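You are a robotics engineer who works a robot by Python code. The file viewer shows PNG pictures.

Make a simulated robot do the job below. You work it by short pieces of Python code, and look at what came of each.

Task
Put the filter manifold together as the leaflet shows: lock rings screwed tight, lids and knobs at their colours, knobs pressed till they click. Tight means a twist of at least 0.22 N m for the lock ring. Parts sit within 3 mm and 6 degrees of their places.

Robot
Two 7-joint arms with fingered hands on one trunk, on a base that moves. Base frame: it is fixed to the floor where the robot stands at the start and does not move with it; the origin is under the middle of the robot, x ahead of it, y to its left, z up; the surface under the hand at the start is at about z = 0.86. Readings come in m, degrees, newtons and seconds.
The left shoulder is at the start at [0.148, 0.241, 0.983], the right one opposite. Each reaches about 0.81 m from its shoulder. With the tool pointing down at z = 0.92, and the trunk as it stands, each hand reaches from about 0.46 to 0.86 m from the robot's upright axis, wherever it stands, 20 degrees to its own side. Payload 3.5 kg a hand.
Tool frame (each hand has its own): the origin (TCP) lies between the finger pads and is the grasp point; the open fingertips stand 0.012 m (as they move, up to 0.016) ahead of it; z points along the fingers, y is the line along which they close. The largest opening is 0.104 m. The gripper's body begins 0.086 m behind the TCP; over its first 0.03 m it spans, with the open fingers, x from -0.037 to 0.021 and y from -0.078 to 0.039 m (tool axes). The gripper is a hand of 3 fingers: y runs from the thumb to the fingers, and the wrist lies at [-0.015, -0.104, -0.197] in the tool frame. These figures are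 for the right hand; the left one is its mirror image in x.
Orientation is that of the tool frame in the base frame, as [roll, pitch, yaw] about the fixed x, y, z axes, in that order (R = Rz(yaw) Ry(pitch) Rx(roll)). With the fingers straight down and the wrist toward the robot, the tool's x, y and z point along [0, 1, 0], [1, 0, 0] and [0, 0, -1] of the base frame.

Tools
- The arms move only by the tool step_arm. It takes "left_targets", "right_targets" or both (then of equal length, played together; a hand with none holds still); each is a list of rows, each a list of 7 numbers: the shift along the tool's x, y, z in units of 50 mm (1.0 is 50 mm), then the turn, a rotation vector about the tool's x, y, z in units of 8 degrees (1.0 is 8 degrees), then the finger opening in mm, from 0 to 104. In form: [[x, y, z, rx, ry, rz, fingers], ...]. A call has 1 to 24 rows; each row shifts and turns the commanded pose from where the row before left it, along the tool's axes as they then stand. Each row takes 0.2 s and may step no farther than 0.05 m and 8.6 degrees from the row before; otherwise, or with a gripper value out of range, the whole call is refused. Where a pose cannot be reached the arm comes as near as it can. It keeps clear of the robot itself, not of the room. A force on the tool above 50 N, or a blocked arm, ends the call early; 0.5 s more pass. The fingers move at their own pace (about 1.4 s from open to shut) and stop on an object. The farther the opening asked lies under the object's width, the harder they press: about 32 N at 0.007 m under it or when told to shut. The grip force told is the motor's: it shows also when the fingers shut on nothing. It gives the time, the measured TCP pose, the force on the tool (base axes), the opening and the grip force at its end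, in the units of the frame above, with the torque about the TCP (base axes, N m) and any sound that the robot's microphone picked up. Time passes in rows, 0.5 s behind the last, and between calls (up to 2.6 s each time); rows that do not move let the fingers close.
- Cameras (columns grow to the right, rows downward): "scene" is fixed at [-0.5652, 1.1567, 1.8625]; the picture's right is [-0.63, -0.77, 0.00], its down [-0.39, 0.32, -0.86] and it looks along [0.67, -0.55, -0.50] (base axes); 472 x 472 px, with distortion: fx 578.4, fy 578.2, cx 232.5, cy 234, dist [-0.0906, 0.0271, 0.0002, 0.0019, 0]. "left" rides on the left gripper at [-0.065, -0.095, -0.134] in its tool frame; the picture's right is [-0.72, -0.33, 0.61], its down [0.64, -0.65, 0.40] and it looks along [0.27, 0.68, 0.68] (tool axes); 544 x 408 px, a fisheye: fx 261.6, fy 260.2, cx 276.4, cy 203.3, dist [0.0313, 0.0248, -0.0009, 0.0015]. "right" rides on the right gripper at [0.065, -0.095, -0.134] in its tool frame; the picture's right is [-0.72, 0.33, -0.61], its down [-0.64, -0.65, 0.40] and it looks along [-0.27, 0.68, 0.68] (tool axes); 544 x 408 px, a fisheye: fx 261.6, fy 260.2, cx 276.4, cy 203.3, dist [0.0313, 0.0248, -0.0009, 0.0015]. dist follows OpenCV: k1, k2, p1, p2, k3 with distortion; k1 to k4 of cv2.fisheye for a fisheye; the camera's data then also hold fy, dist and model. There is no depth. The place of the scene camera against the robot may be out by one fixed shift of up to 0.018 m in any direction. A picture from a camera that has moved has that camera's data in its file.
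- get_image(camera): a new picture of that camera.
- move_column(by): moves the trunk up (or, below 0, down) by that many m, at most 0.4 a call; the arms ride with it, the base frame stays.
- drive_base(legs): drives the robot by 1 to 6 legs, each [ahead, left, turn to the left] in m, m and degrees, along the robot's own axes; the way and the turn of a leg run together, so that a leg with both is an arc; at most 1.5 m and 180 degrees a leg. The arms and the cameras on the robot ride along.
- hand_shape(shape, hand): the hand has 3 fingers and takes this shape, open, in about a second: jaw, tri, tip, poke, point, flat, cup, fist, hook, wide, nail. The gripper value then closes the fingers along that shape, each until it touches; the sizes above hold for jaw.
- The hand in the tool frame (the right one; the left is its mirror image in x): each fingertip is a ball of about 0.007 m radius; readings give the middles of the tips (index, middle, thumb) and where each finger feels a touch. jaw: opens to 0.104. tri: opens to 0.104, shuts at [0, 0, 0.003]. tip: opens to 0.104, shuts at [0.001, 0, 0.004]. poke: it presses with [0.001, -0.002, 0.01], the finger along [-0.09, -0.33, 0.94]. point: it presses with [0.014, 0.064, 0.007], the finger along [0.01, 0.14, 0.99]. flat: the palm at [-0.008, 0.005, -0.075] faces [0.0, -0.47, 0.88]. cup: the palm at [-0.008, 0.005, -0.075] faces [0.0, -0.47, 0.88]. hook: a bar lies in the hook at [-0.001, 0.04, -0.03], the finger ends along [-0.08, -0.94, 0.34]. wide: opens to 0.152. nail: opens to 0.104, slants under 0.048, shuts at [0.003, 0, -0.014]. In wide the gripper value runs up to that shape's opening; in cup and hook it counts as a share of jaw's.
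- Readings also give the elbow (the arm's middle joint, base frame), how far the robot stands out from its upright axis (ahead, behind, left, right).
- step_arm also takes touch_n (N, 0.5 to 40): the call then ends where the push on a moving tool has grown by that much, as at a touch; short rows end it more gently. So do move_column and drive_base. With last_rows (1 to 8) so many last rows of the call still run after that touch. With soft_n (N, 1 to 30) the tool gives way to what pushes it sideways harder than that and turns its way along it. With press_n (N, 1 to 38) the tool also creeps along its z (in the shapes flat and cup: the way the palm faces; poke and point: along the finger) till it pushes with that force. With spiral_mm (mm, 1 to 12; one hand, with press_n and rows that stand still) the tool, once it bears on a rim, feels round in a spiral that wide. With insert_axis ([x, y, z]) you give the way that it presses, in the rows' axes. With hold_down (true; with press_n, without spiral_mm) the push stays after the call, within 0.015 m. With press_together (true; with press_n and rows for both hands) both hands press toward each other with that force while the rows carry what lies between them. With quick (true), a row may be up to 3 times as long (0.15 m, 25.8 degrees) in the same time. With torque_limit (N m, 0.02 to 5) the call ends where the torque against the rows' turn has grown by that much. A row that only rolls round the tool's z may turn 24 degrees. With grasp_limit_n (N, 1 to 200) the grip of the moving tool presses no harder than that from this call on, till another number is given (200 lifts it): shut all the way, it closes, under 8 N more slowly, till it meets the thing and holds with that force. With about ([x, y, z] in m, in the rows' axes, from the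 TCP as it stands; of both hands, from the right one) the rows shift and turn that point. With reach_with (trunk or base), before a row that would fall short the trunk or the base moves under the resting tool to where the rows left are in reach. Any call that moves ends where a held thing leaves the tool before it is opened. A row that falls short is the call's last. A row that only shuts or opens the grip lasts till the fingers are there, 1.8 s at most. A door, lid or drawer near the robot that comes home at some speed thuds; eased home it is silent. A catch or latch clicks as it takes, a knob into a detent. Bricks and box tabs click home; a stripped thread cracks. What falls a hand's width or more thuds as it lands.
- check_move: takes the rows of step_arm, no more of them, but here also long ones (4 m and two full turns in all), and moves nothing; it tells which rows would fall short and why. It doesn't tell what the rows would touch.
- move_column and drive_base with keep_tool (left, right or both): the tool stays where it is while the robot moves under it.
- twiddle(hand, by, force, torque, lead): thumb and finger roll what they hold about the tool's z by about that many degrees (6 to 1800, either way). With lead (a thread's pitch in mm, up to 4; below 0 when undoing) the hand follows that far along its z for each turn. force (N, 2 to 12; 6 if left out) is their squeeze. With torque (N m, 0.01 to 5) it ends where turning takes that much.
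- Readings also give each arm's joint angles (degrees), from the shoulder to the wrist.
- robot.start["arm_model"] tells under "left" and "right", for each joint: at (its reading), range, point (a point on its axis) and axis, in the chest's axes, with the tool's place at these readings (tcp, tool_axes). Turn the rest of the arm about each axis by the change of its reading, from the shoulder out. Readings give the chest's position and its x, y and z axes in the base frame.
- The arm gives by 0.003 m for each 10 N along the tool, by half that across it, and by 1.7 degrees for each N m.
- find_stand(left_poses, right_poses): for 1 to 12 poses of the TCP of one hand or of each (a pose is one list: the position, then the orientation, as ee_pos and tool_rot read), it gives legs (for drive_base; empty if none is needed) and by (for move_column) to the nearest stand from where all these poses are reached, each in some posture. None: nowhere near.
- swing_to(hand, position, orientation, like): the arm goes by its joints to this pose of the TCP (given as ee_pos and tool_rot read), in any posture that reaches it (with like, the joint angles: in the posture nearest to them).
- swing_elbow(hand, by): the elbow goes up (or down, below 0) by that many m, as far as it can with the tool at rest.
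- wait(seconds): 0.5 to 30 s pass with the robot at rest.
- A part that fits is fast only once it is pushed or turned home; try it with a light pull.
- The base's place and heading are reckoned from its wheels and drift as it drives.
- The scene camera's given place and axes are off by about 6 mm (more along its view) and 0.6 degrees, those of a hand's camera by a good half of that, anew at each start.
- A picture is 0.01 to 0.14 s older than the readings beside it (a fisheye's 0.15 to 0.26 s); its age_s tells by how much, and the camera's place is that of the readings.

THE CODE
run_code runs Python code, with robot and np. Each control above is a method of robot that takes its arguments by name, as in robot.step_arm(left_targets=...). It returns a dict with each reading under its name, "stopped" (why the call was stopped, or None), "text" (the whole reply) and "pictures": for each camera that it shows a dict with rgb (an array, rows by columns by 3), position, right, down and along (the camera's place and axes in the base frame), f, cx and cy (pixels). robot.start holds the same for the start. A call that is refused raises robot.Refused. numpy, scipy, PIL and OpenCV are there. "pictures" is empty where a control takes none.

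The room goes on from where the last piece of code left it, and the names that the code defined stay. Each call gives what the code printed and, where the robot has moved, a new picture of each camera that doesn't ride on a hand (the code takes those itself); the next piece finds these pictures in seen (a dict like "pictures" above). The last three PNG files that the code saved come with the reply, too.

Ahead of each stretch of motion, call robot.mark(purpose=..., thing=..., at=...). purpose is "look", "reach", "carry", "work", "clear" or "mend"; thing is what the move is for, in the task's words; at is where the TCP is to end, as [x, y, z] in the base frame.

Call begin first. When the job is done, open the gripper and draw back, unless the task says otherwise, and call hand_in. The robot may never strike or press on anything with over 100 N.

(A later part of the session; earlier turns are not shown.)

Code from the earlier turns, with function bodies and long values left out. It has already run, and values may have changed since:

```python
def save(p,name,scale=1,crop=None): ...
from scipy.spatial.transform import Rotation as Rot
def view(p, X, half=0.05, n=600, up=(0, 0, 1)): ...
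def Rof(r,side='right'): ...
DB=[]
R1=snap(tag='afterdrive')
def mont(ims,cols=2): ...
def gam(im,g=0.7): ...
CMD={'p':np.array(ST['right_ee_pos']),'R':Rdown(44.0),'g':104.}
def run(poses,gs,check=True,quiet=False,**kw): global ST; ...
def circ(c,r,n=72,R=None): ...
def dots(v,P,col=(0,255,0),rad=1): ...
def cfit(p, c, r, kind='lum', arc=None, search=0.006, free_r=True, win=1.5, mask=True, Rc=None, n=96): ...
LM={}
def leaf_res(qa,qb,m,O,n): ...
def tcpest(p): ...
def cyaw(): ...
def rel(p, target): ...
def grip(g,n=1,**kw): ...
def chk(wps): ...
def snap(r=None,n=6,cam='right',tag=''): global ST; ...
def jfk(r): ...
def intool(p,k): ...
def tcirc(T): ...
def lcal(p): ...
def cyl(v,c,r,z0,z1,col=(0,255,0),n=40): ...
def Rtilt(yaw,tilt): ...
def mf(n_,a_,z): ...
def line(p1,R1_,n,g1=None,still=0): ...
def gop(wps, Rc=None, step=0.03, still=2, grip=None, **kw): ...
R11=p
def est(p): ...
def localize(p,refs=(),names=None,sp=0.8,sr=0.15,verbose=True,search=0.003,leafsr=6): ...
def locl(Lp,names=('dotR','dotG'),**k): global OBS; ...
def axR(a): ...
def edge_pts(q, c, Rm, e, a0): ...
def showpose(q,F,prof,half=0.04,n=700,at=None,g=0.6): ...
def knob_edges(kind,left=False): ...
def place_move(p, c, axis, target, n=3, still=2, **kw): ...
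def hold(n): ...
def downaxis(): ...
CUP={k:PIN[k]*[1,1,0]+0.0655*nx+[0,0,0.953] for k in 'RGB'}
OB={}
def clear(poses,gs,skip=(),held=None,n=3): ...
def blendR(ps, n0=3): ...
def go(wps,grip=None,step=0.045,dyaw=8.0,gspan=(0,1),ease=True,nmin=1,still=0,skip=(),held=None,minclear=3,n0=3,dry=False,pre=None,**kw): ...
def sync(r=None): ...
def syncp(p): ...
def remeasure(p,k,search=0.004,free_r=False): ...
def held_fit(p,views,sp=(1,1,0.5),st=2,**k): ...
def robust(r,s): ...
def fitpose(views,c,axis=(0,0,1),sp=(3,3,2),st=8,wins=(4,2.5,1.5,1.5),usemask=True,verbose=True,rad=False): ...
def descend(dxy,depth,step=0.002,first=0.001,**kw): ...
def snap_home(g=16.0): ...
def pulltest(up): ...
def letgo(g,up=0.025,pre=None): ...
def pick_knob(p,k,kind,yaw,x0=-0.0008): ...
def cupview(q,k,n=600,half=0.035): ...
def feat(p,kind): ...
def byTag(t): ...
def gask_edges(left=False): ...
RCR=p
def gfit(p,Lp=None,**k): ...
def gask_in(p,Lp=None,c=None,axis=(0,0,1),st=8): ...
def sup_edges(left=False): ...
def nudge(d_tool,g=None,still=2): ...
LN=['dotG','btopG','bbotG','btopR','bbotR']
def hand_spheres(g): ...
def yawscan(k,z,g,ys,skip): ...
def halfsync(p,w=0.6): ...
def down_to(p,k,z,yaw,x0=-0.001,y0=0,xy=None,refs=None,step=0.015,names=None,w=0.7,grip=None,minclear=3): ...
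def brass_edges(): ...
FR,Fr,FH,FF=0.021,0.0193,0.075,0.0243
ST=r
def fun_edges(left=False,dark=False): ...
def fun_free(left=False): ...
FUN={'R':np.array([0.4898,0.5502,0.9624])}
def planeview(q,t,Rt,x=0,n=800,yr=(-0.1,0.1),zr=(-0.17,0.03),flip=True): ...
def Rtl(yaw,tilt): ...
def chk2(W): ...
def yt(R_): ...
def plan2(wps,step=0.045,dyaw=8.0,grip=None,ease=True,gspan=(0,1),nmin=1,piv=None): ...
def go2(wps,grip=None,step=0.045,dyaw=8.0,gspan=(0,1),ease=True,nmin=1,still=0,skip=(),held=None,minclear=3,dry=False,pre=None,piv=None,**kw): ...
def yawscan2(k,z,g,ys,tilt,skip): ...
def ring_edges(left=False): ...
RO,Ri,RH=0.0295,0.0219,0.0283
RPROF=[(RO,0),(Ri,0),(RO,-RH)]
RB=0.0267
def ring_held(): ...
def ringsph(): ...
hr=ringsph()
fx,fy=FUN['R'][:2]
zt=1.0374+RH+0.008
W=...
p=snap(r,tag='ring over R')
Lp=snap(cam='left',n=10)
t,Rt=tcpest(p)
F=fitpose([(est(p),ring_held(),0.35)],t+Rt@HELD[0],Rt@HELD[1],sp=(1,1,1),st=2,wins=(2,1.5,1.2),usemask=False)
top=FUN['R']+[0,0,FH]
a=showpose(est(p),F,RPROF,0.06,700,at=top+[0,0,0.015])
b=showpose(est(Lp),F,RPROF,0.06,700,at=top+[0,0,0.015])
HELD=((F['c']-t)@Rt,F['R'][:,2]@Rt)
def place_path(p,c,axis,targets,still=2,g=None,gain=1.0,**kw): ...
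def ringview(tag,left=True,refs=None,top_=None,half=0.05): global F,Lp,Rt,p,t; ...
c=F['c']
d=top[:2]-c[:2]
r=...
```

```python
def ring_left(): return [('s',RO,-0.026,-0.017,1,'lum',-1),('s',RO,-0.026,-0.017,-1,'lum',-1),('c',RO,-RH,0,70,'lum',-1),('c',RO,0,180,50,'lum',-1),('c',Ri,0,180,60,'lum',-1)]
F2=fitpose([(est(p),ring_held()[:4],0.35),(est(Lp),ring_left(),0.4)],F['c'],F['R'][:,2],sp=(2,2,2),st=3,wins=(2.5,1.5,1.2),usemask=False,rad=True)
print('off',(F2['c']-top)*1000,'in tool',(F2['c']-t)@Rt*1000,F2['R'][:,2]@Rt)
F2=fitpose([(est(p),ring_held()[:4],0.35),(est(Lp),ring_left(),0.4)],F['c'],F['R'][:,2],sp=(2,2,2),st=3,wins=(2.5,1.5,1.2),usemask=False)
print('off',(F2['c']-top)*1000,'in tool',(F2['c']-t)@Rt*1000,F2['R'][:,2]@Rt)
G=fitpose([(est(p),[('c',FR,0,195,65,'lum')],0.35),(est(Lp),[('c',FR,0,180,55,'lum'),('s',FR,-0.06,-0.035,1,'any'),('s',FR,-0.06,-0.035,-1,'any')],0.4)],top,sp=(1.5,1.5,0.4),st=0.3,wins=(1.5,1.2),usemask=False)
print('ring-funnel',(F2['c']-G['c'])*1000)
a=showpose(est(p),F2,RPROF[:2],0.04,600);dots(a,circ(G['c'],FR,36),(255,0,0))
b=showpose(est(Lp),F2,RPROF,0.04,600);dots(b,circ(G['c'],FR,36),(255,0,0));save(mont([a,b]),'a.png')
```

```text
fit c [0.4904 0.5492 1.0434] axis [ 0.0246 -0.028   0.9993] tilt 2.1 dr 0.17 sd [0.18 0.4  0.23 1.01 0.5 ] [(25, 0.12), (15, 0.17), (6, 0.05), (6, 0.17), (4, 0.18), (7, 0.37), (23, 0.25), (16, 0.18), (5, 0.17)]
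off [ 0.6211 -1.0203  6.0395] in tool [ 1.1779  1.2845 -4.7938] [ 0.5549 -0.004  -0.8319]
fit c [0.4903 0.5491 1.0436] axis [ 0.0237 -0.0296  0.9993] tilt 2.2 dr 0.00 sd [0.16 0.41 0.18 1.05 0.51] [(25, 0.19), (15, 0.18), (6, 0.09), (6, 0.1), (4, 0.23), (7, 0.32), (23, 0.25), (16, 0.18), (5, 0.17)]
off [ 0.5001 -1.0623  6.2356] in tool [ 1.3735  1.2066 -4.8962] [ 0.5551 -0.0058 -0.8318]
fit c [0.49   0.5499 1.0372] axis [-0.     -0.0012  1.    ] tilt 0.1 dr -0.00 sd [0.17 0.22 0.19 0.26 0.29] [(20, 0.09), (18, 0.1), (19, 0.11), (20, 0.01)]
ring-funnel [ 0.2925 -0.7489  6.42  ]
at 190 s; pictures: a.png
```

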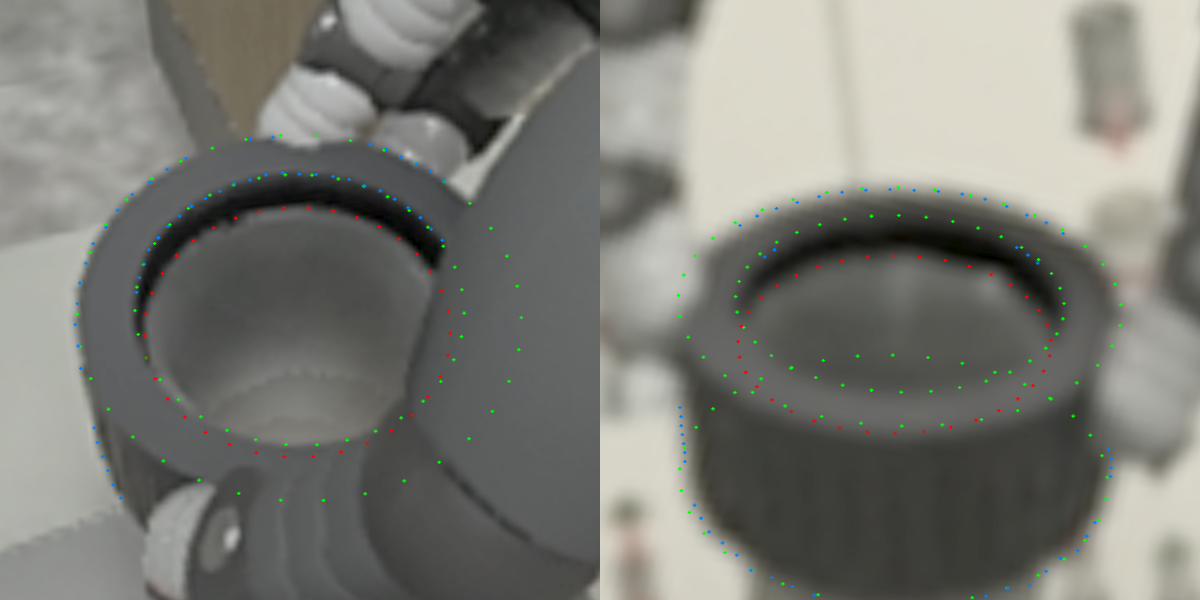

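```python
F=F2;HELD=((F['c']-t)@Rt,F['R'][:,2]@Rt);c=F['c'];xy=G['c'][:2]
zs=[c[2]-0.001,c[2]-0.003,c[2]-0.005,c[2]-0.007,c[2]-0.010]+list(np.arange(c[2]-0.015,0.9905,-0.005))
r=place_path(p,c,F['R'][:,2],[(np.r_[xy,z],min(1,0.4*(i+1))) for i,z in enumerate(zs)],touch_n=2.5)
ringview('ring down R')
```

```text
stopped: None | t 193.6 | pos [0.4903, 0.5493, 0.9882] rot [-179.4, -33.3, 159.7] F [0.5, 0.2, 0.1] M [-0.01, -0.01, 0.01] w 0.0505 gf 15.8
   meas-cmd mm [-1.3  2.1 -2.8] {'right_mean force': [-0.53, 0.05, -0.69], 'right_touch': [[0.0051, 0.0292, 0.0029], [-0.0115, 0.0305, 0.0037], [-0.0001, -0.0295, 0.0025]]}
loc right 104 [-1.18 -0.16  0.42  0.19  0.15  0.18] sd [0.11 0.18 0.16 0.07 0.05 0.06] [('dotR', 0.7)] [(6, 0.2), (15, 0.2)]
fit c [0.4908 0.5496 0.9931] axis [ 0.0067 -0.013   0.9999] tilt 0.8 dr -0.00 sd [0.21 0.72 0.85 2.25 0.72] [(4, 0.44), (9, 0.13), (6, 0.21)]
in tool [ 1.2847  0.9692 -4.5657] [ 0.543  -0.0165 -0.8396] off top [  1.0167  -0.6142 -44.2689]
loc left 105 [-0.12  0.53  0.28 -0.    0.02  0.02] sd [0.51 0.73 0.65 0.06 0.06 0.06] [('dotG', 0.3), ('btopG', 0.6), ('bbotG', 0.6), ('btopR', 0.4), ('bbotR', 0.3)] [(18, 0.1)]
at 194 s; pictures: scene, a.png
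```

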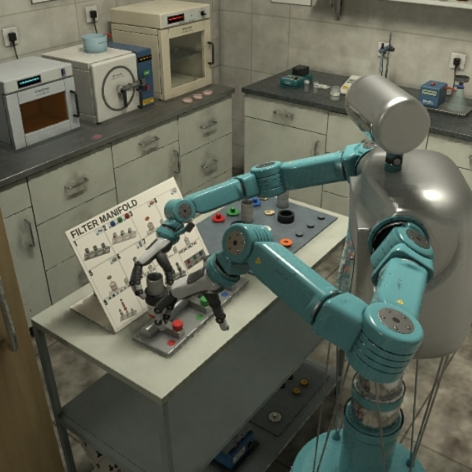

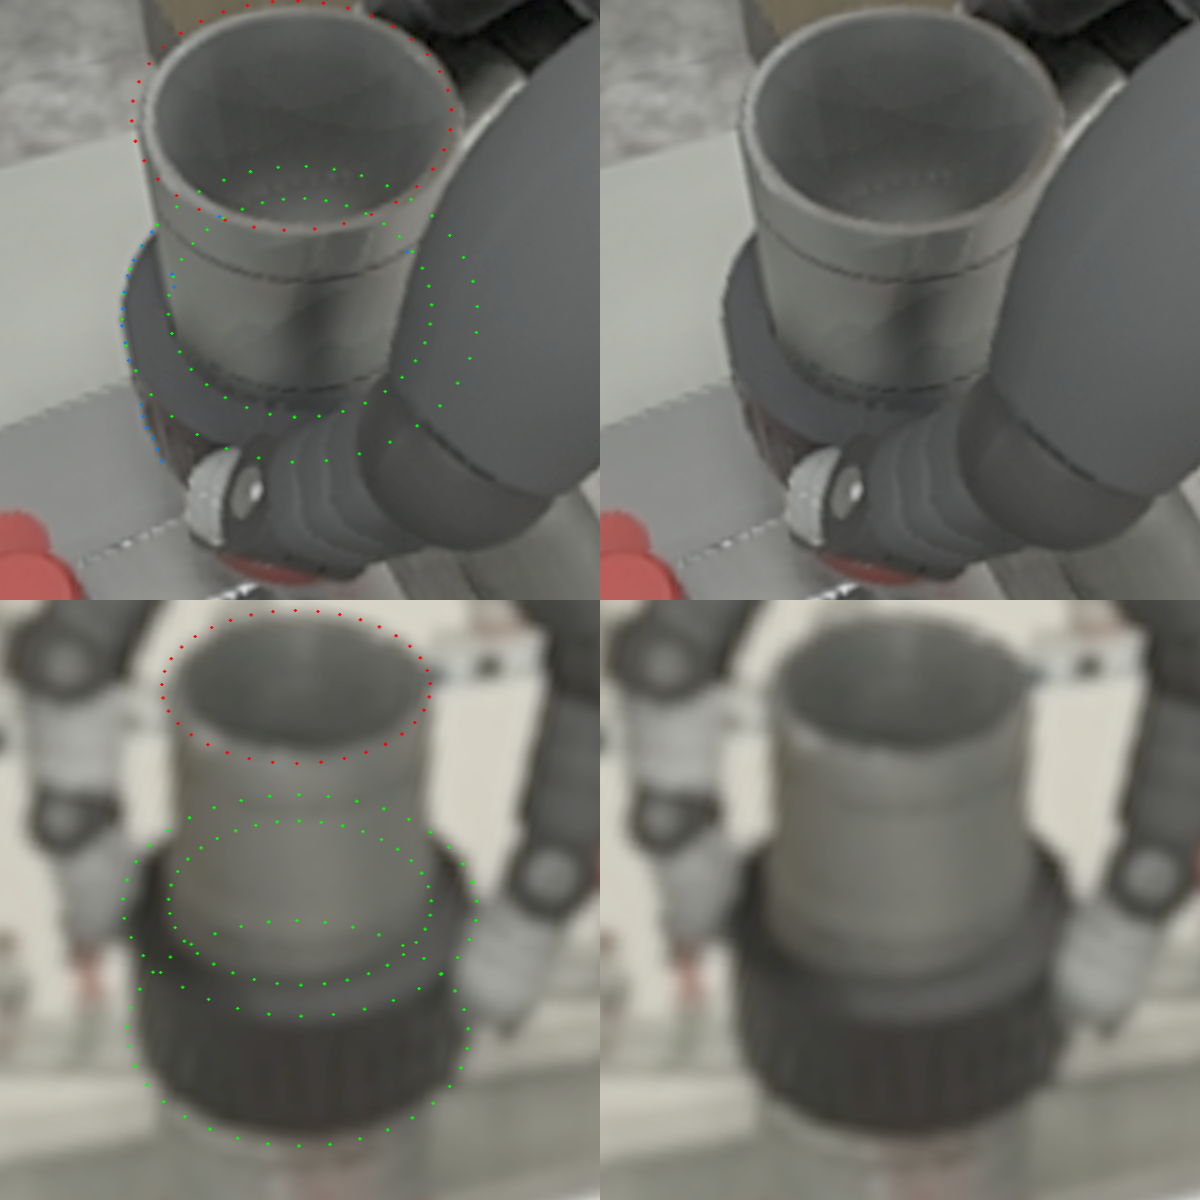

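```python
HELD=((F['c']-t)@Rt,F['R'][:,2]@Rt)
r=descend((-0.0013,0.0007),0.028,step=0.003,touch_n=3)
ringview('ring touch R')
```

```text
stopped: stopped in row 8 (right hand): the force on the tool changed by as much as was asked; the commanded pose now lies on the row's line, as far along as the tool got | t 195.6 | pos [0.488, 0.5496, 0.974] rot [-179.5, -33.3, 159.7] F [0.1, 0.9, -0.1] M [0.11, 0.0, -0.02] w 0.0506 gf 15.7
   meas-cmd mm [-2.3  1.7 11. ] {'right_touch': [[0.0053, 0.0289, 0.0034], [-0.0103, 0.03, 0.0038], [0.0005, -0.028, 0.0035]], 'stopped in row 8 (right hand)': "the force on the tool changed by as much as was asked; the commanded pose now lies on the row's line, as far along as the tool got"}
sunk 14.2
loc right 106 [-0.62  0.48 -0.57  0.23  0.14  0.19] sd [0.1  0.16 0.16 0.07 0.05 0.06] [('dotR', 0.6)] [(5, 0.2), (17, 0.1)]
fit c [0.4892 0.5505 0.9776] axis [ 0.0131 -0.0269  0.9996] tilt 1.7 dr -0.00 sd [0.18 0.67 0.79 2.   0.62] [(6, 0.12), (10, 0.09), (6, 0.12)]
in tool [ 1.0149  0.9605 -4.3757] [ 0.534  -0.0253 -0.8451] off top [ -0.6063   0.2716 -59.7661]
loc left 107 [ 0.22  0.54 -0.03  0.    0.03  0.03] sd [0.51 0.73 0.65 0.06 0.06 0.06] [('dotG', 0.3), ('btopG', 0.7), ('bbotG', 0.5), ('btopR', 0.5), ('bbotR', 0.3)] [(17, 0.2)]
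at 196 s; pictures: scene, a.png
```

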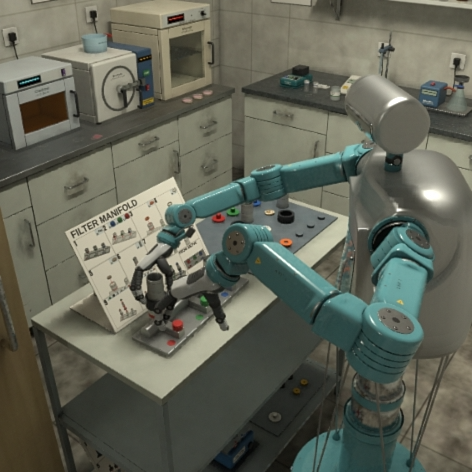

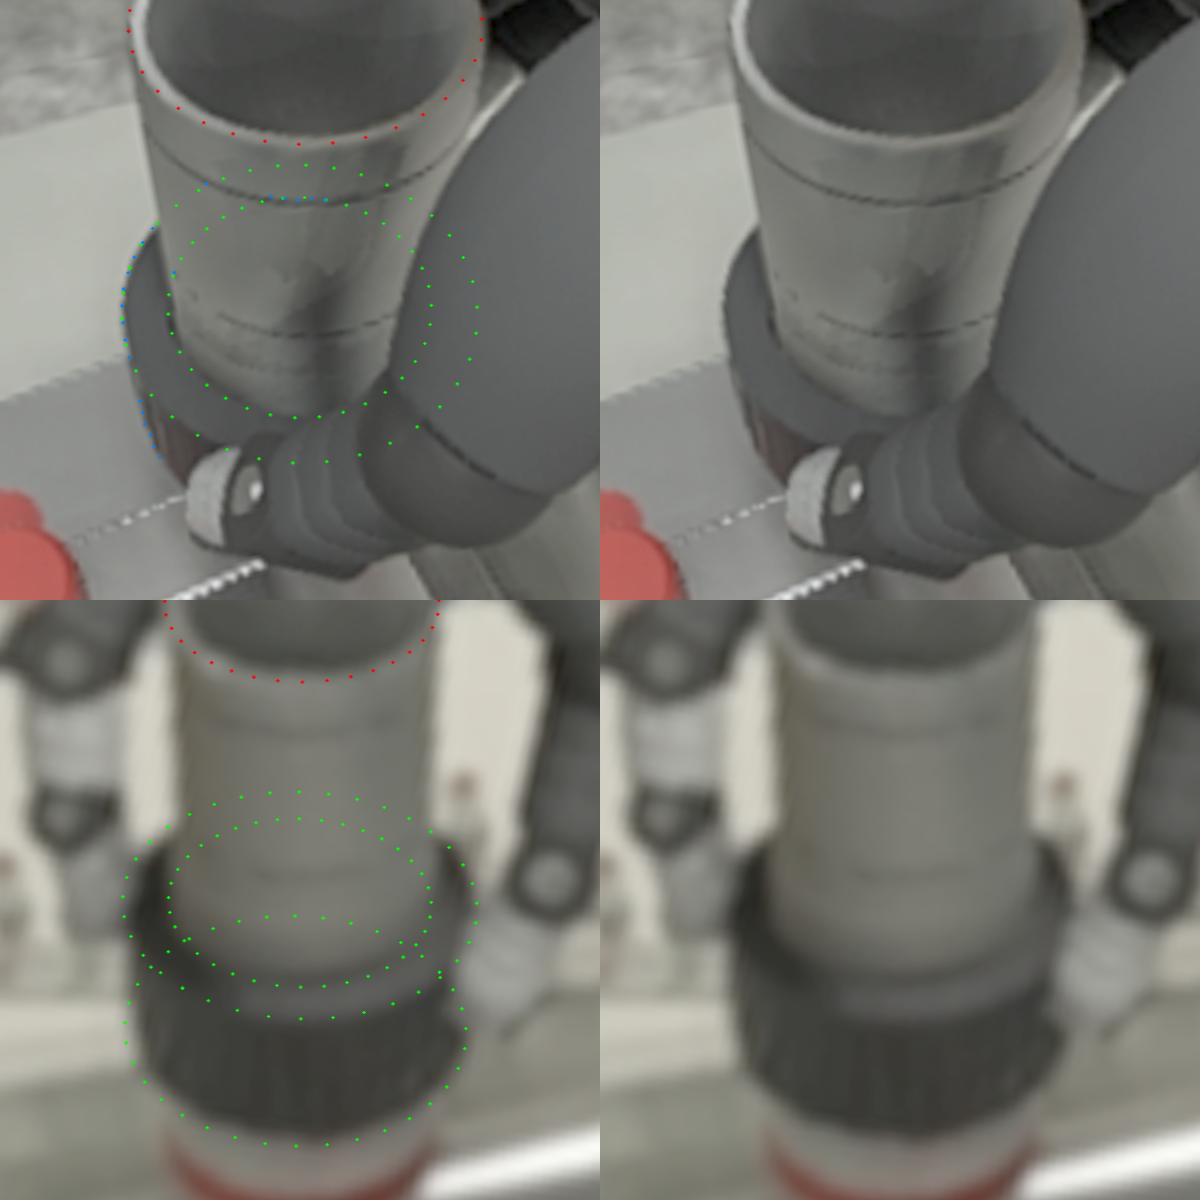

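```python
def stroke(deg,piv,g=None,da=8.0,ease=True,still=0,dz=0,gs=None,**kw):
    # turn about the vertical through the tool point piv; deg<0 is clockwise
    global ST
    up=CMD['R'].T@[0,0,1.];n=int(np.ceil(abs(deg)/da-1e-6));w=np.ones(n)
    if ease and n>=3: n+=1;w=np.ones(n);w[0]=0.55;w[-1]=0.45
    u=np.cumsum(w)/w.sum();c=CMD['p']+CMD['R']@piv;ps=[]
    for x in u:
        R_=Rot.from_euler('z',deg*x,degrees=True).as_matrix()@CMD['R'];ps.append((c+[0,0,dz*x]-R_@piv,R_))
    ps+=[ps[-1]]*still
    if 'press_n' in kw: kw['insert_axis']=[float(x) for x in -up]
    r=run(ps,gs or [float(CMD['g'] if g is None else g)]*len(ps),**kw)
    print('   yaw %.1f tilt %.1f'%yt(Rof(r)),'heard',r.get('heard'));return r
robot.mark(purpose='work',thing='lock ring',at=[0.488,0.550,0.966])
sync();piv=(np.r_[CUP['R'][:2],t[2]]-t)@Rt;print(piv,HELD)
r=stroke(-52,piv,press_n=3,torque_limit=0.3,still=2)
print(r['text'])
p=snap(r,tag='screw R1');Lp=snap(cam='left',n=10);locl(Lp,LN)
def ringL(c0):
    return fitpose([(est(Lp),[('s',RO,-0.026,-0.004,1,'lum',-1),('s',RO,-0.026,-0.004,-1,'lum',-1),('c',RO,-RH,0,70,'lum',-1)],0.4)],c0,sp=(0.3,0.3,3),st=1,wins=(4,2.5,1.5),usemask=False)
FL=ringL(np.r_[CUP['R'][:2],0.977])
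save(mont([showpose(est(Lp),FL,RPROF,0.07,600),gam(view(est(p),FL['c'],0.07,600),0.6)]),'a.png')
```

```text
[-0.0014  0.001  -0.0009] (array([ 0.0013,  0.001 , -0.0046]), array([ 0.543 , -0.0165, -0.8396]))
stopped: None | t 197.8 | pos [0.4867, 0.5512, 0.9717] rot [-179.7, -33.5, 107.9] F [1.2, 0.4, 2.3] M [0.04, -0.15, 0.01] w 0.0504 gf 16.4
   meas-cmd mm [-1.8 -0.1 -2.3] {'right_mean force': [0.78, 1.09, 2.31], 'right_touch': [[0.0046, 0.0291, 0.0031], [-0.0101, 0.0297, 0.0037], [-0.0001, -0.0289, 0.0036]]}
   yaw 18.1 tilt 33.5 heard None
clock: 197.8
left_ee_pos: [0.1539, 0.6676, 1.1552]
left_tool_rot: [-179.9, -0.1, 133.9]
left_wrist_force: [-0.1, 0.2, 0.8]
left_mean force: [0.15, 0.0, 0.29]
left_moment: [0.02, 0.03, -0.02]
left_grip_width: 0.1034
left_gripper_force: 0.0
left_shape: jaw
left_fingertips: [[-0.0055, 0.0581, 0.0029], [0.0108, 0.0588, 0.0044], [0.0003, -0.0594, 0.0026]]
left_joint angles: [123.0, 80.4, -101.6, 122.8, 77.3, -73.8, 44.3]
left_elbow: [-0.2027, 0.57, 1.2944]
right_ee_pos: [0.4867, 0.5512, 0.9717]
right_tool_rot: [-179.7, -33.5, 107.9]
right_wrist_force: [1.2, 0.4, 2.3]
right_mean force: [0.78, 1.09, 2.31]
right_moment: [0.04, -0.15, 0.01]
right_grip_width: 0.0504
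right_gripper_force: 16.4
right_shape: jaw
right_fingertips: [[0.006, 0.0333, 0.0049], [-0.0108, 0.0336, 0.0043], [0.0011, -0.033, 0.0031]]
right_touch: [[0.0046, 0.0291, 0.0031], [-0.0101, 0.0297, 0.0037], [-0.0001, -0.0289, 0.0036]]
right_joint angles: [70.8, 11.8, -81.2, 81.1, 23.0, -66.0, 114.8]
right_elbow: [0.5048, 0.135, 1.1436]
right joints allow a turn about the tool's z of: [70.0, -130.0]
trunk travel left (down, up): [-0.358, 0.397]
robot x, y, heading: [0.0776, 0.1061, 44.2]
stands out: [0.656, 0.24, 0.6, 0.339]
chest position: [0.1015, 0.1268, 1.2645]
chest axes: [[0.7164, 0.6923, -0.0859], [-0.6949, 0.7191, 0.0], [0.0617, 0.0597, 0.9963]]
loc left 109 [-0.13  0.44  0.04 -0.02  0.01  0.04] sd [0.56 0.75 0.67 0.06 0.07 0.07] [('dotG', 0.3), ('btopG', 0.6), ('bbotG', 0.6), ('btopR', 0.5), ('bbotR', 0.3)] [(15, 0.2)]
fit c [0.4894 0.5502 0.9783] axis [-0.0026  0.0017  1.    ] tilt 0.2 dr -0.00 sd [0.3  0.23 0.5  0.75 0.96] [(18, 0.15), (23, 0.16)]
at 198 s; pictures: scene, a.png
```

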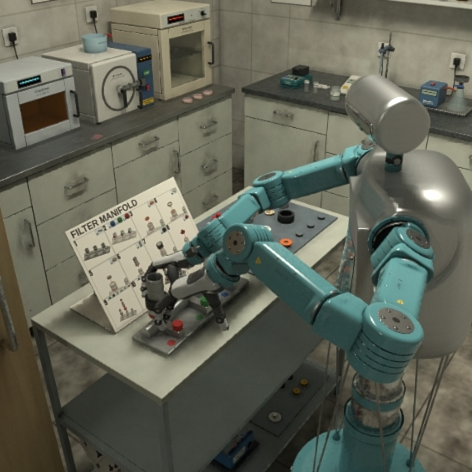

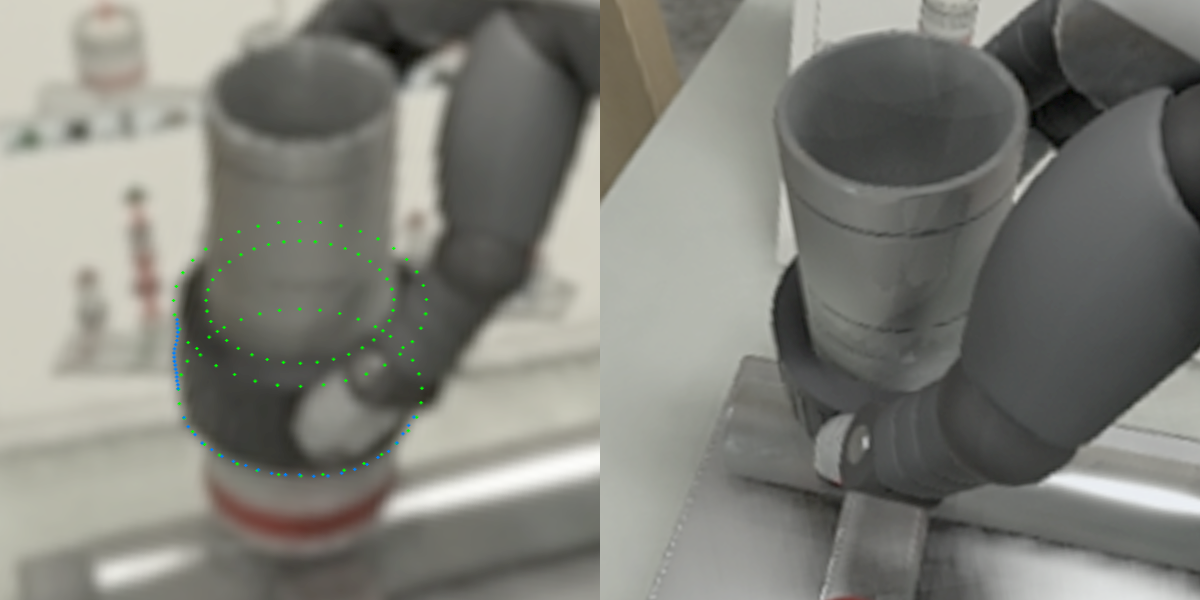

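```python
Lk=Lp;Lp=DB[107];ringL(np.r_[CUP['R'][:2],0.977]);Lp=Lk
r=stroke(-52,piv,press_n=3,torque_limit=0.3,still=2)
print(r['right_joint angles'],r['right_elbow'])
p=snap(r,tag='screw R2');Lp=snap(cam='left',n=10);locl(Lp,LN)
FL=ringL(np.r_[CUP['R'][:2],0.977])
save(mont([showpose(est(Lp),FL,RPROF,0.07,600),gam(view(est(p),FL['c'],0.07,600),0.6)]),'a.png')
```

```text
fit c [0.4894 0.5504 0.979 ] axis [-0.0052  0.0015  1.    ] tilt 0.3 dr -0.00 sd [0.3  0.21 0.48 0.75 0.96] [(6, 0.51), (18, 0.11), (23, 0.12)]
stopped: None | t 200.1 | pos [0.4891, 0.5508, 0.9728] rot [-179.7, -33.2, 55.9] F [0.7, 0.3, 1.9] M [-0.02, -0.02, 0.01] w 0.0504 gf 16.2
   meas-cmd mm [ 0.8 -1.1  1.1] {'right_mean force': [0.49, 0.81, 2.65], 'right_touch': [[0.0051, 0.0295, 0.0029], [-0.0103, 0.0291, 0.0041], [-0.0003, -0.0291, 0.0032]]}
   yaw -33.9 tilt 33.2 heard None
[70.1, -19.2, -74.2, 43.3, 9.5, -97.3, 146.5] [0.3779, 0.233, 1.1524]
loc left 111 [ 0.05  0.31 -0.07 -0.01  0.02  0.05] sd [0.68 0.77 0.76 0.08 0.07 0.08] [('dotG', 0.2), ('btopR', 0.5), ('bbotR', 0.3)] [(7, 0.1)]
fit c [0.4893 0.5504 0.9782] axis [ 0.0005 -0.002   1.    ] tilt 0.1 dr -0.00 sd [0.3  0.23 0.47 0.76 0.98] [(18, 0.18), (20, 0.09)]
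at 200 s; pictures: scene, a.png
```

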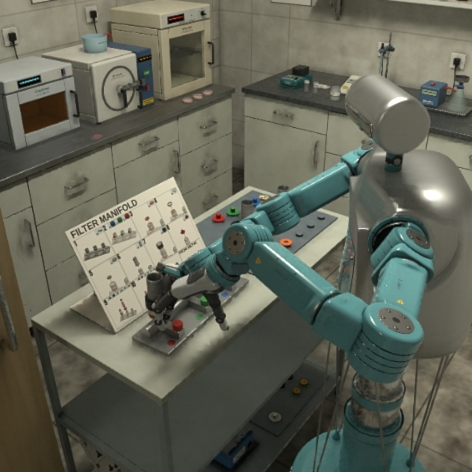

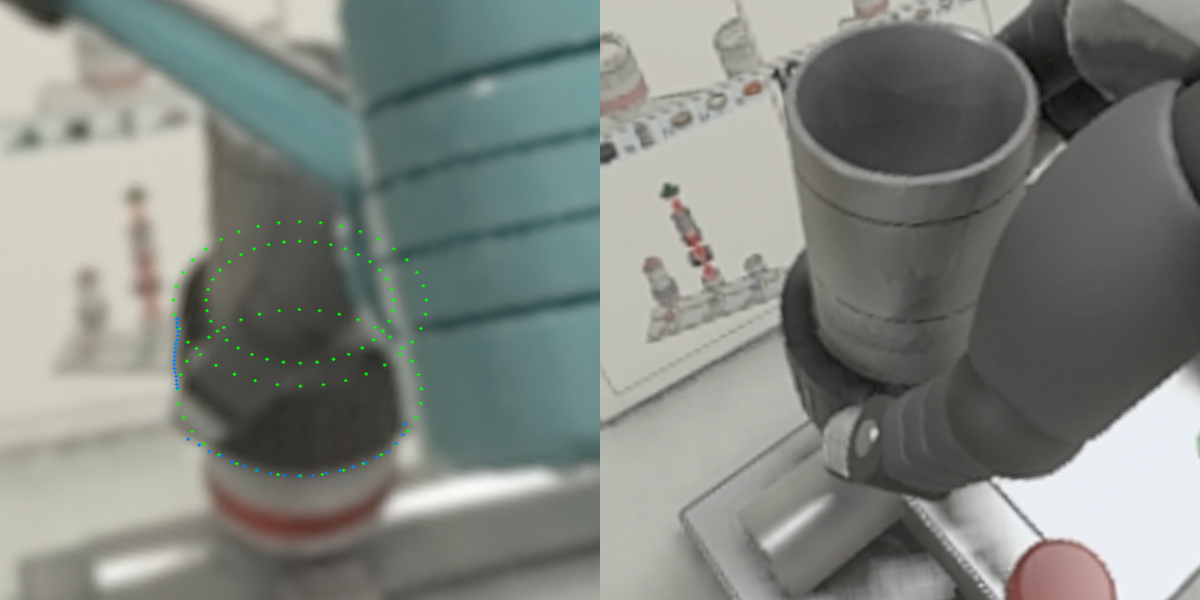

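```python
def regrip(to_yaw,piv,z,g_open=72,g=47,tilt=None):
    # open, swing back about the station's axis, close again; z: height for the pivot
    y0,t0=yt(CMD['R']);c=CMD['p']+CMD['R']@piv;F_=np.array(ST.get('right_mean force',ST['right_wrist_force']))
    dz=z-c[2]+0.0006*max(0,F_[2]);deg=to_yaw-y0;n=int(np.ceil(abs(deg)/8.3))+1;w=np.ones(n);w[0]=0.55;w[-1]=0.45;u=np.cumsum(w)/w.sum()
    dt=0 if tilt is None else tilt-t0
    ps=[(CMD['p']+[0,0,0.0006*max(0,F_[2])],CMD['R'].copy())]*2;gs=[58.,68.]
    for i,x in enumerate(u):
        R_=Rot.from_euler('z',deg*x,degrees=True).as_matrix()@CMD['R']@Rot.from_euler('y',dt*x,degrees=True).as_matrix()
        ps.append((c+[0,0,0.0006*max(0,F_[2])*(1-x)+dz*x]-R_@piv,R_));gs.append(float(g_open if i<n-1 else g_open-4))
    ps+=[ps[-1]]*4;gs+=[62.,55.,float(g),float(g)]
    r=run(ps,gs);print('   yaw %.1f tilt %.1f'%yt(Rof(r)));return r
def ringz(tag):
    global Lp,FL,p
    p=snap(ST,tag=tag);Lp=snap(cam='left',n=10);locl(Lp,LN,verbose=False)
    FL=ringL(np.r_[CUP['R'][:2],FL['c'][2]]);B=cfit(est(Lp),LM['btopR']['c'],LM['btopR']['r'],LM['btopR']['kind'],LM['btopR']['arc'],0,free_r=False)
    print('ring z %.4f'%FL['c'][2])
    save(mont([showpose(est(Lp),FL,RPROF,0.07,600),gam(view(est(p),FL['c'],0.07,600),0.6)]),'a.png')
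print(CMD['p']+CMD['R']@piv)
r=regrip(72,piv,0.9715,tilt=35)
ringz('regrip R1')
```

```text
[0.489  0.5488 0.9728]
stopped: None | t 206.0 | pos [0.4876, 0.5496, 0.9709] rot [-179.6, -34.8, 161.7] F [-1.0, 1.7, 0.5] M [-0.01, 0.01, 0.02] w 0.048 gf 10.2
   meas-cmd mm [ 0.6  1.2 -2.2] {'right_mean force': [-0.16, 0.75, 0.16], 'right_touch': [[0.0053, 0.0302, 0.0024], [-0.0121, 0.0311, 0.0045], [0.0003, -0.0278, 0.0023]]}
   yaw 71.9 tilt 34.8
fit c [0.4894 0.5504 0.9782] axis [-0.0032  0.0036  1.    ] tilt 0.3 dr -0.00 sd [0.3  0.21 0.47 0.75 0.96] [(7, 0.53), (18, 0.08), (23, 0.07)]
ring z 0.9782
at 206 s; pictures: scene, a.png
```

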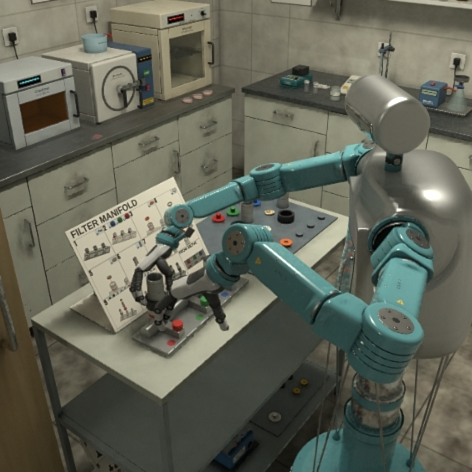

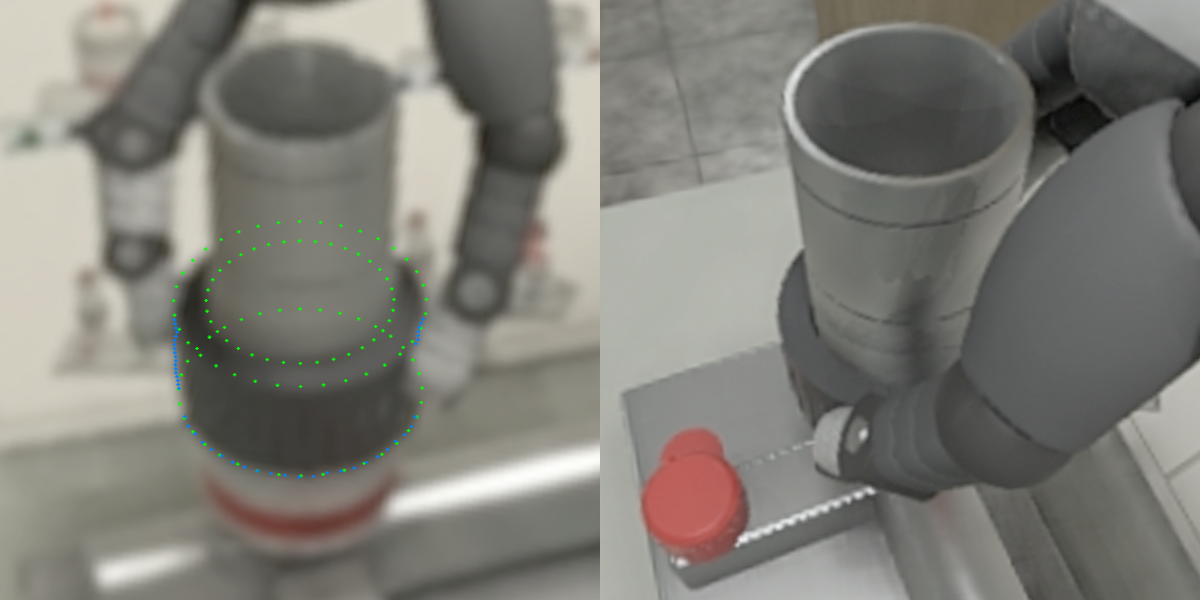

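```python
r=stroke(-108,piv,press_n=3,torque_limit=0.3,still=2)
ringz('screw R3')
```

```text
stopped: None | t 209.5 | pos [0.4884, 0.5518, 0.9693] rot [-179.5, -35.2, 53.7] F [0.9, 0.2, 2.9] M [-0.05, 0.0, 0.06] w 0.0506 gf 16.3
   meas-cmd mm [-0.8  1.  -3.8] {'right_mean force': [1.29, 0.43, 2.63], 'right_touch': [[0.0046, 0.0296, 0.0017], [-0.0108, 0.0303, 0.0036], [0.0013, -0.0292, 0.0023]]}
   yaw -36.0 tilt 35.2 heard None
fit c [0.4893 0.5503 0.9772] axis [ 0.0017 -0.0049  1.    ] tilt 0.3 dr 0.00 sd [0.3  0.22 0.47 0.78 0.98] [(3, 0.21), (18, 0.17), (17, 0.06)]
ring z 0.9772
at 210 s; pictures: scene, a.png
```

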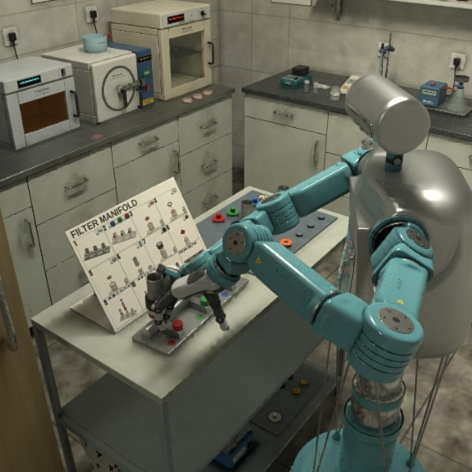

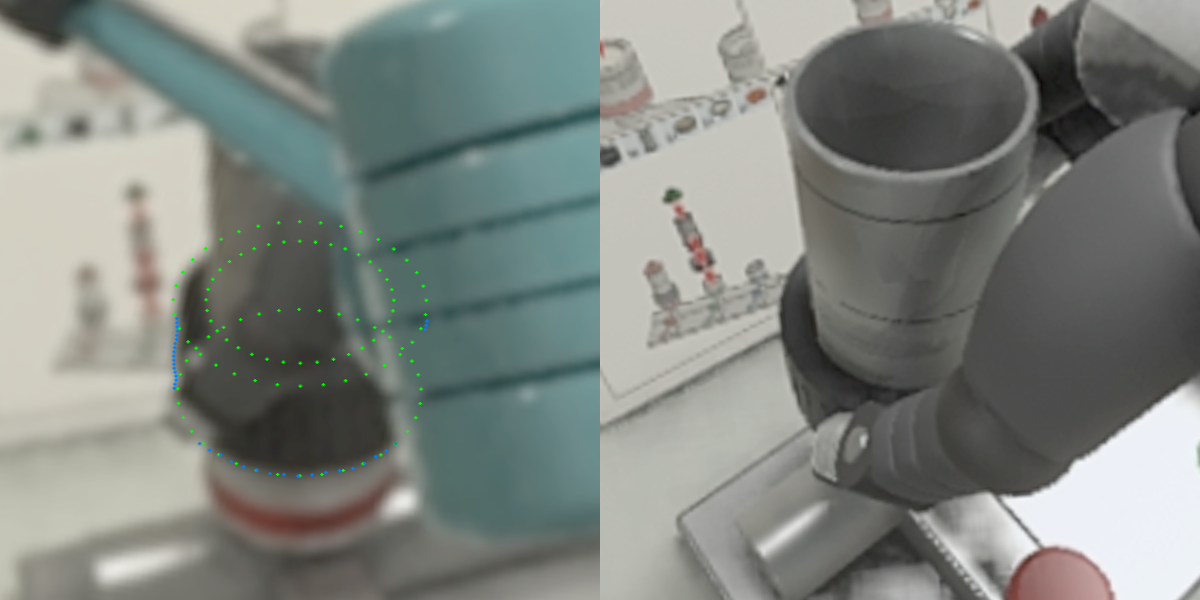

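```python
r=regrip(72,piv,0.9712,tilt=35)
r=stroke(-108,piv,press_n=3,torque_limit=0.3,still=2)
ringz('screw R4')
```

```text
stopped: None | t 215.7 | pos [0.4878, 0.5495, 0.9708] rot [-179.1, -34.9, 161.3] F [-0.7, -0.5, -0.5] M [0.06, -0.04, -0.02] w 0.0474 gf 10.7
   meas-cmd mm [ 1.5  0.1 -2. ] {'right_mean force': [-0.43, 0.05, 0.05], 'right_touch': [[0.0053, 0.0284, 0.0034], [-0.0101, 0.0301, 0.0054], [0.0001, -0.0287, 0.0027]]}
   yaw 71.8 tilt 34.9
stopped: None | t 219.3 | pos [0.4906, 0.5516, 0.9705] rot [-179.8, -34.6, 53.8] F [0.9, -2.0, 3.4] M [-0.01, 0.04, 0.01] w 0.0509 gf 17.6
   meas-cmd mm [ 2.2 -0.2 -2.3] {'right_mean force': [1.3, -1.82, 2.85], 'right_touch': [[0.0042, 0.0275, 0.004], [-0.0101, 0.0286, 0.0033], [-0.0008, -0.0282, 0.0019]]}
   yaw -36.1 tilt 34.6 heard None
fit c [0.4893 0.5504 0.9762] axis [-0.0001 -0.0045  1.    ] tilt 0.3 dr -0.00 sd [0.3  0.23 0.48 0.8  0.99] [(18, 0.24), (18, 0.1)]
ring z 0.9762
at 219 s; pictures: scene, a.png
```

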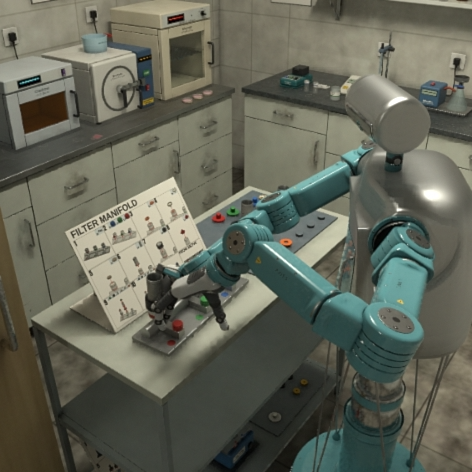

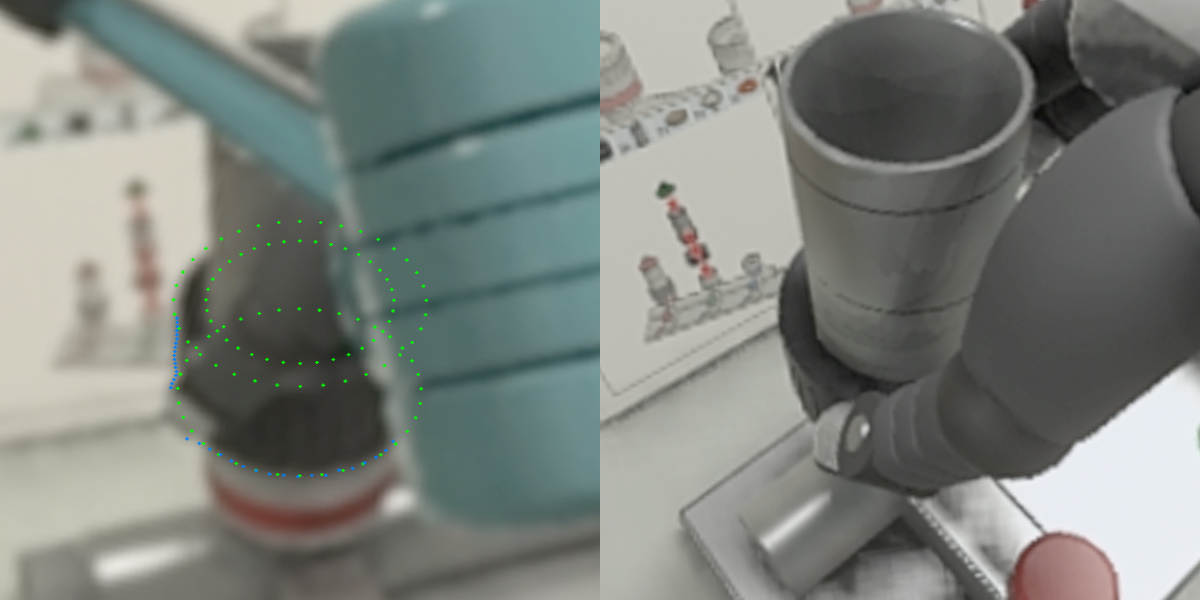

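```python
r=regrip(72,piv,0.9705,tilt=35.5)
r=stroke(-108,piv,press_n=3,torque_limit=0.3,still=2)
ringz('screw R5')
```

```text
stopped: None | t 225.2 | pos [0.4865, 0.5497, 0.9703] rot [-179.7, -35.3, 162.0] F [-1.6, 0.8, 0.9] M [0.05, -0.02, 0.01] w 0.0475 gf 11.1
   meas-cmd mm [-2.   0.5 -2. ] {'right_mean force': [-0.61, -0.14, -0.07], 'right_touch': [[0.0054, 0.0284, 0.0023], [-0.0099, 0.0303, 0.0039], [0.0001, -0.0283, 0.0031]]}
   yaw 72.2 tilt 35.3
stopped: None | t 228.7 | pos [0.4902, 0.5523, 0.969] rot [-179.9, -35.6, 54.3] F [1.8, 1.8, 2.8] M [0.01, -0.04, 0.02] w 0.0502 gf 14.7
   meas-cmd mm [-0.4  0.7 -3.3] {'right_mean force': [2.47, 0.13, 2.39], 'right_touch': [[0.0056, 0.0276, 0.0031], [-0.0103, 0.0287, 0.0054], [0.0002, -0.0291, 0.0037]]}
   yaw -35.6 tilt 35.6 heard None
fit c [0.4893 0.5504 0.9754] axis [-0.0014 -0.0054  1.    ] tilt 0.3 dr -0.00 sd [0.3  0.23 0.48 0.79 0.98] [(18, 0.15), (18, 0.09)]
ring z 0.9754
at 229 s; pictures: scene, a.png
```

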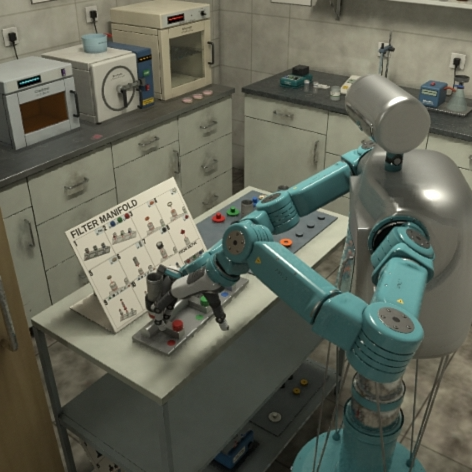

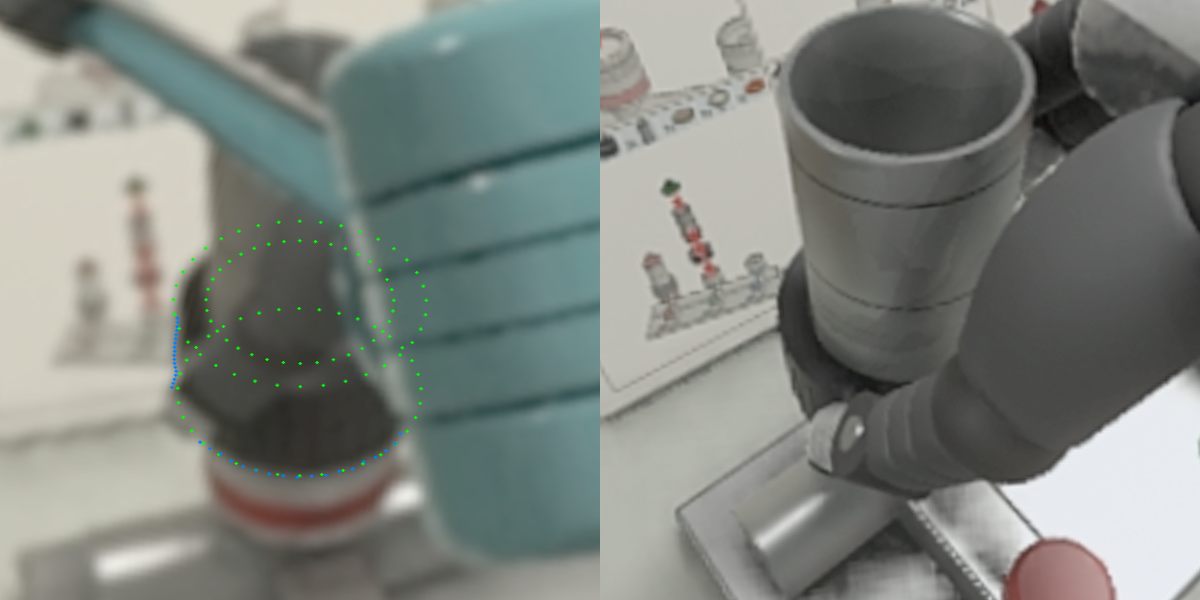

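```python
TOT=428
for i in range(2):
    r=regrip(72,piv,FL['c'][2]-0.0055,tilt=36)
    y0=yt(Rof(r))[0]
    r=stroke(-108,piv,press_n=3,torque_limit=0.3,still=2);TOT+=y0-yt(Rof(r))[0]
    ringz('screw R');print('total',TOT)
    if r['stopped'] or np.hypot(*r['right_wrist_force'][:2])>6 or r['right_moment'][2]>0.1: break
```

```text
stopped: None | t 234.6 | pos [0.487, 0.5496, 0.9686] rot [-179.7, -36.1, 161.7] F [-0.3, 1.1, 1.0] M [-0.01, -0.02, 0.0] w 0.0478 gf 12.8
   meas-cmd mm [-1.1 -0.3 -2.8] {'right_mean force': [-0.56, 0.67, 0.3], 'right_touch': [[0.0049, 0.0301, 0.0029], [-0.0113, 0.0306, 0.0032], [0.0004, -0.0268, 0.0031]]}
   yaw 71.9 tilt 36.1
stopped: None | t 238.2 | pos [0.4901, 0.5519, 0.9657] rot [-179.6, -36.0, 53.5] F [1.4, 2.1, 3.3] M [-0.01, -0.02, 0.04] w 0.0508 gf 16.7
   meas-cmd mm [-0.1 -0.4 -5.7] {'right_mean force': [1.07, 2.39, 2.93], 'right_touch': [[0.0051, 0.0292, 0.0032], [-0.011, 0.0297, 0.004], [0.0009, -0.0282, 0.003]]}
   yaw -36.3 tilt 36.0 heard None
fit c [0.4893 0.5503 0.9746] axis [-0.0001 -0.0002  1.    ] tilt 0.0 dr 0.00 sd [0.3  0.22 0.48 0.78 0.98] [(5, 0.28), (18, 0.15), (18, 0.09)]
ring z 0.9746
total 536.1416433607832
stopped: None | t 244.4 | pos [0.4864, 0.548, 0.972] rot [-179.2, -35.8, 161.7] F [-2.3, 3.8, -0.6] M [0.01, -0.02, 0.02] w 0.0488 gf 11.7
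   meas-cmd mm [-1.6 -1.5  1.1] {'right_mean force': [-0.81, 1.99, -0.03], 'right_touch': [[0.0052, 0.0309, 0.0039], [-0.0108, 0.0319, 0.0033], [0.0001, -0.0265, 0.0027]]}
   yaw 72.2 tilt 35.8
stopped: None | t 248.0 | pos [0.4882, 0.5516, 0.9692] rot [-179.5, -36.3, 54.0] F [-0.1, 5.2, 2.6] M [0.05, 0.08, 0.02] w 0.0507 gf 17.6
   meas-cmd mm [-1.9 -0.3 -1.7] {'right_mean force': [1.07, 4.78, 2.67], 'right_touch': [[0.0063, 0.0307, 0.0027], [-0.0095, 0.0314, 0.0043], [0.0009, -0.0283, 0.0025]]}
   yaw -35.7 tilt 36.3 heard None
fit c [0.4893 0.5504 0.9739] axis [-0.001  -0.0074  1.    ] tilt 0.4 dr -0.00 sd [0.3  0.22 0.48 0.79 0.97] [(18, 0.17), (22, 0.1)]
ring z 0.9739
total 644.0136180364963
at 248 s; pictures: scene, a.png
```

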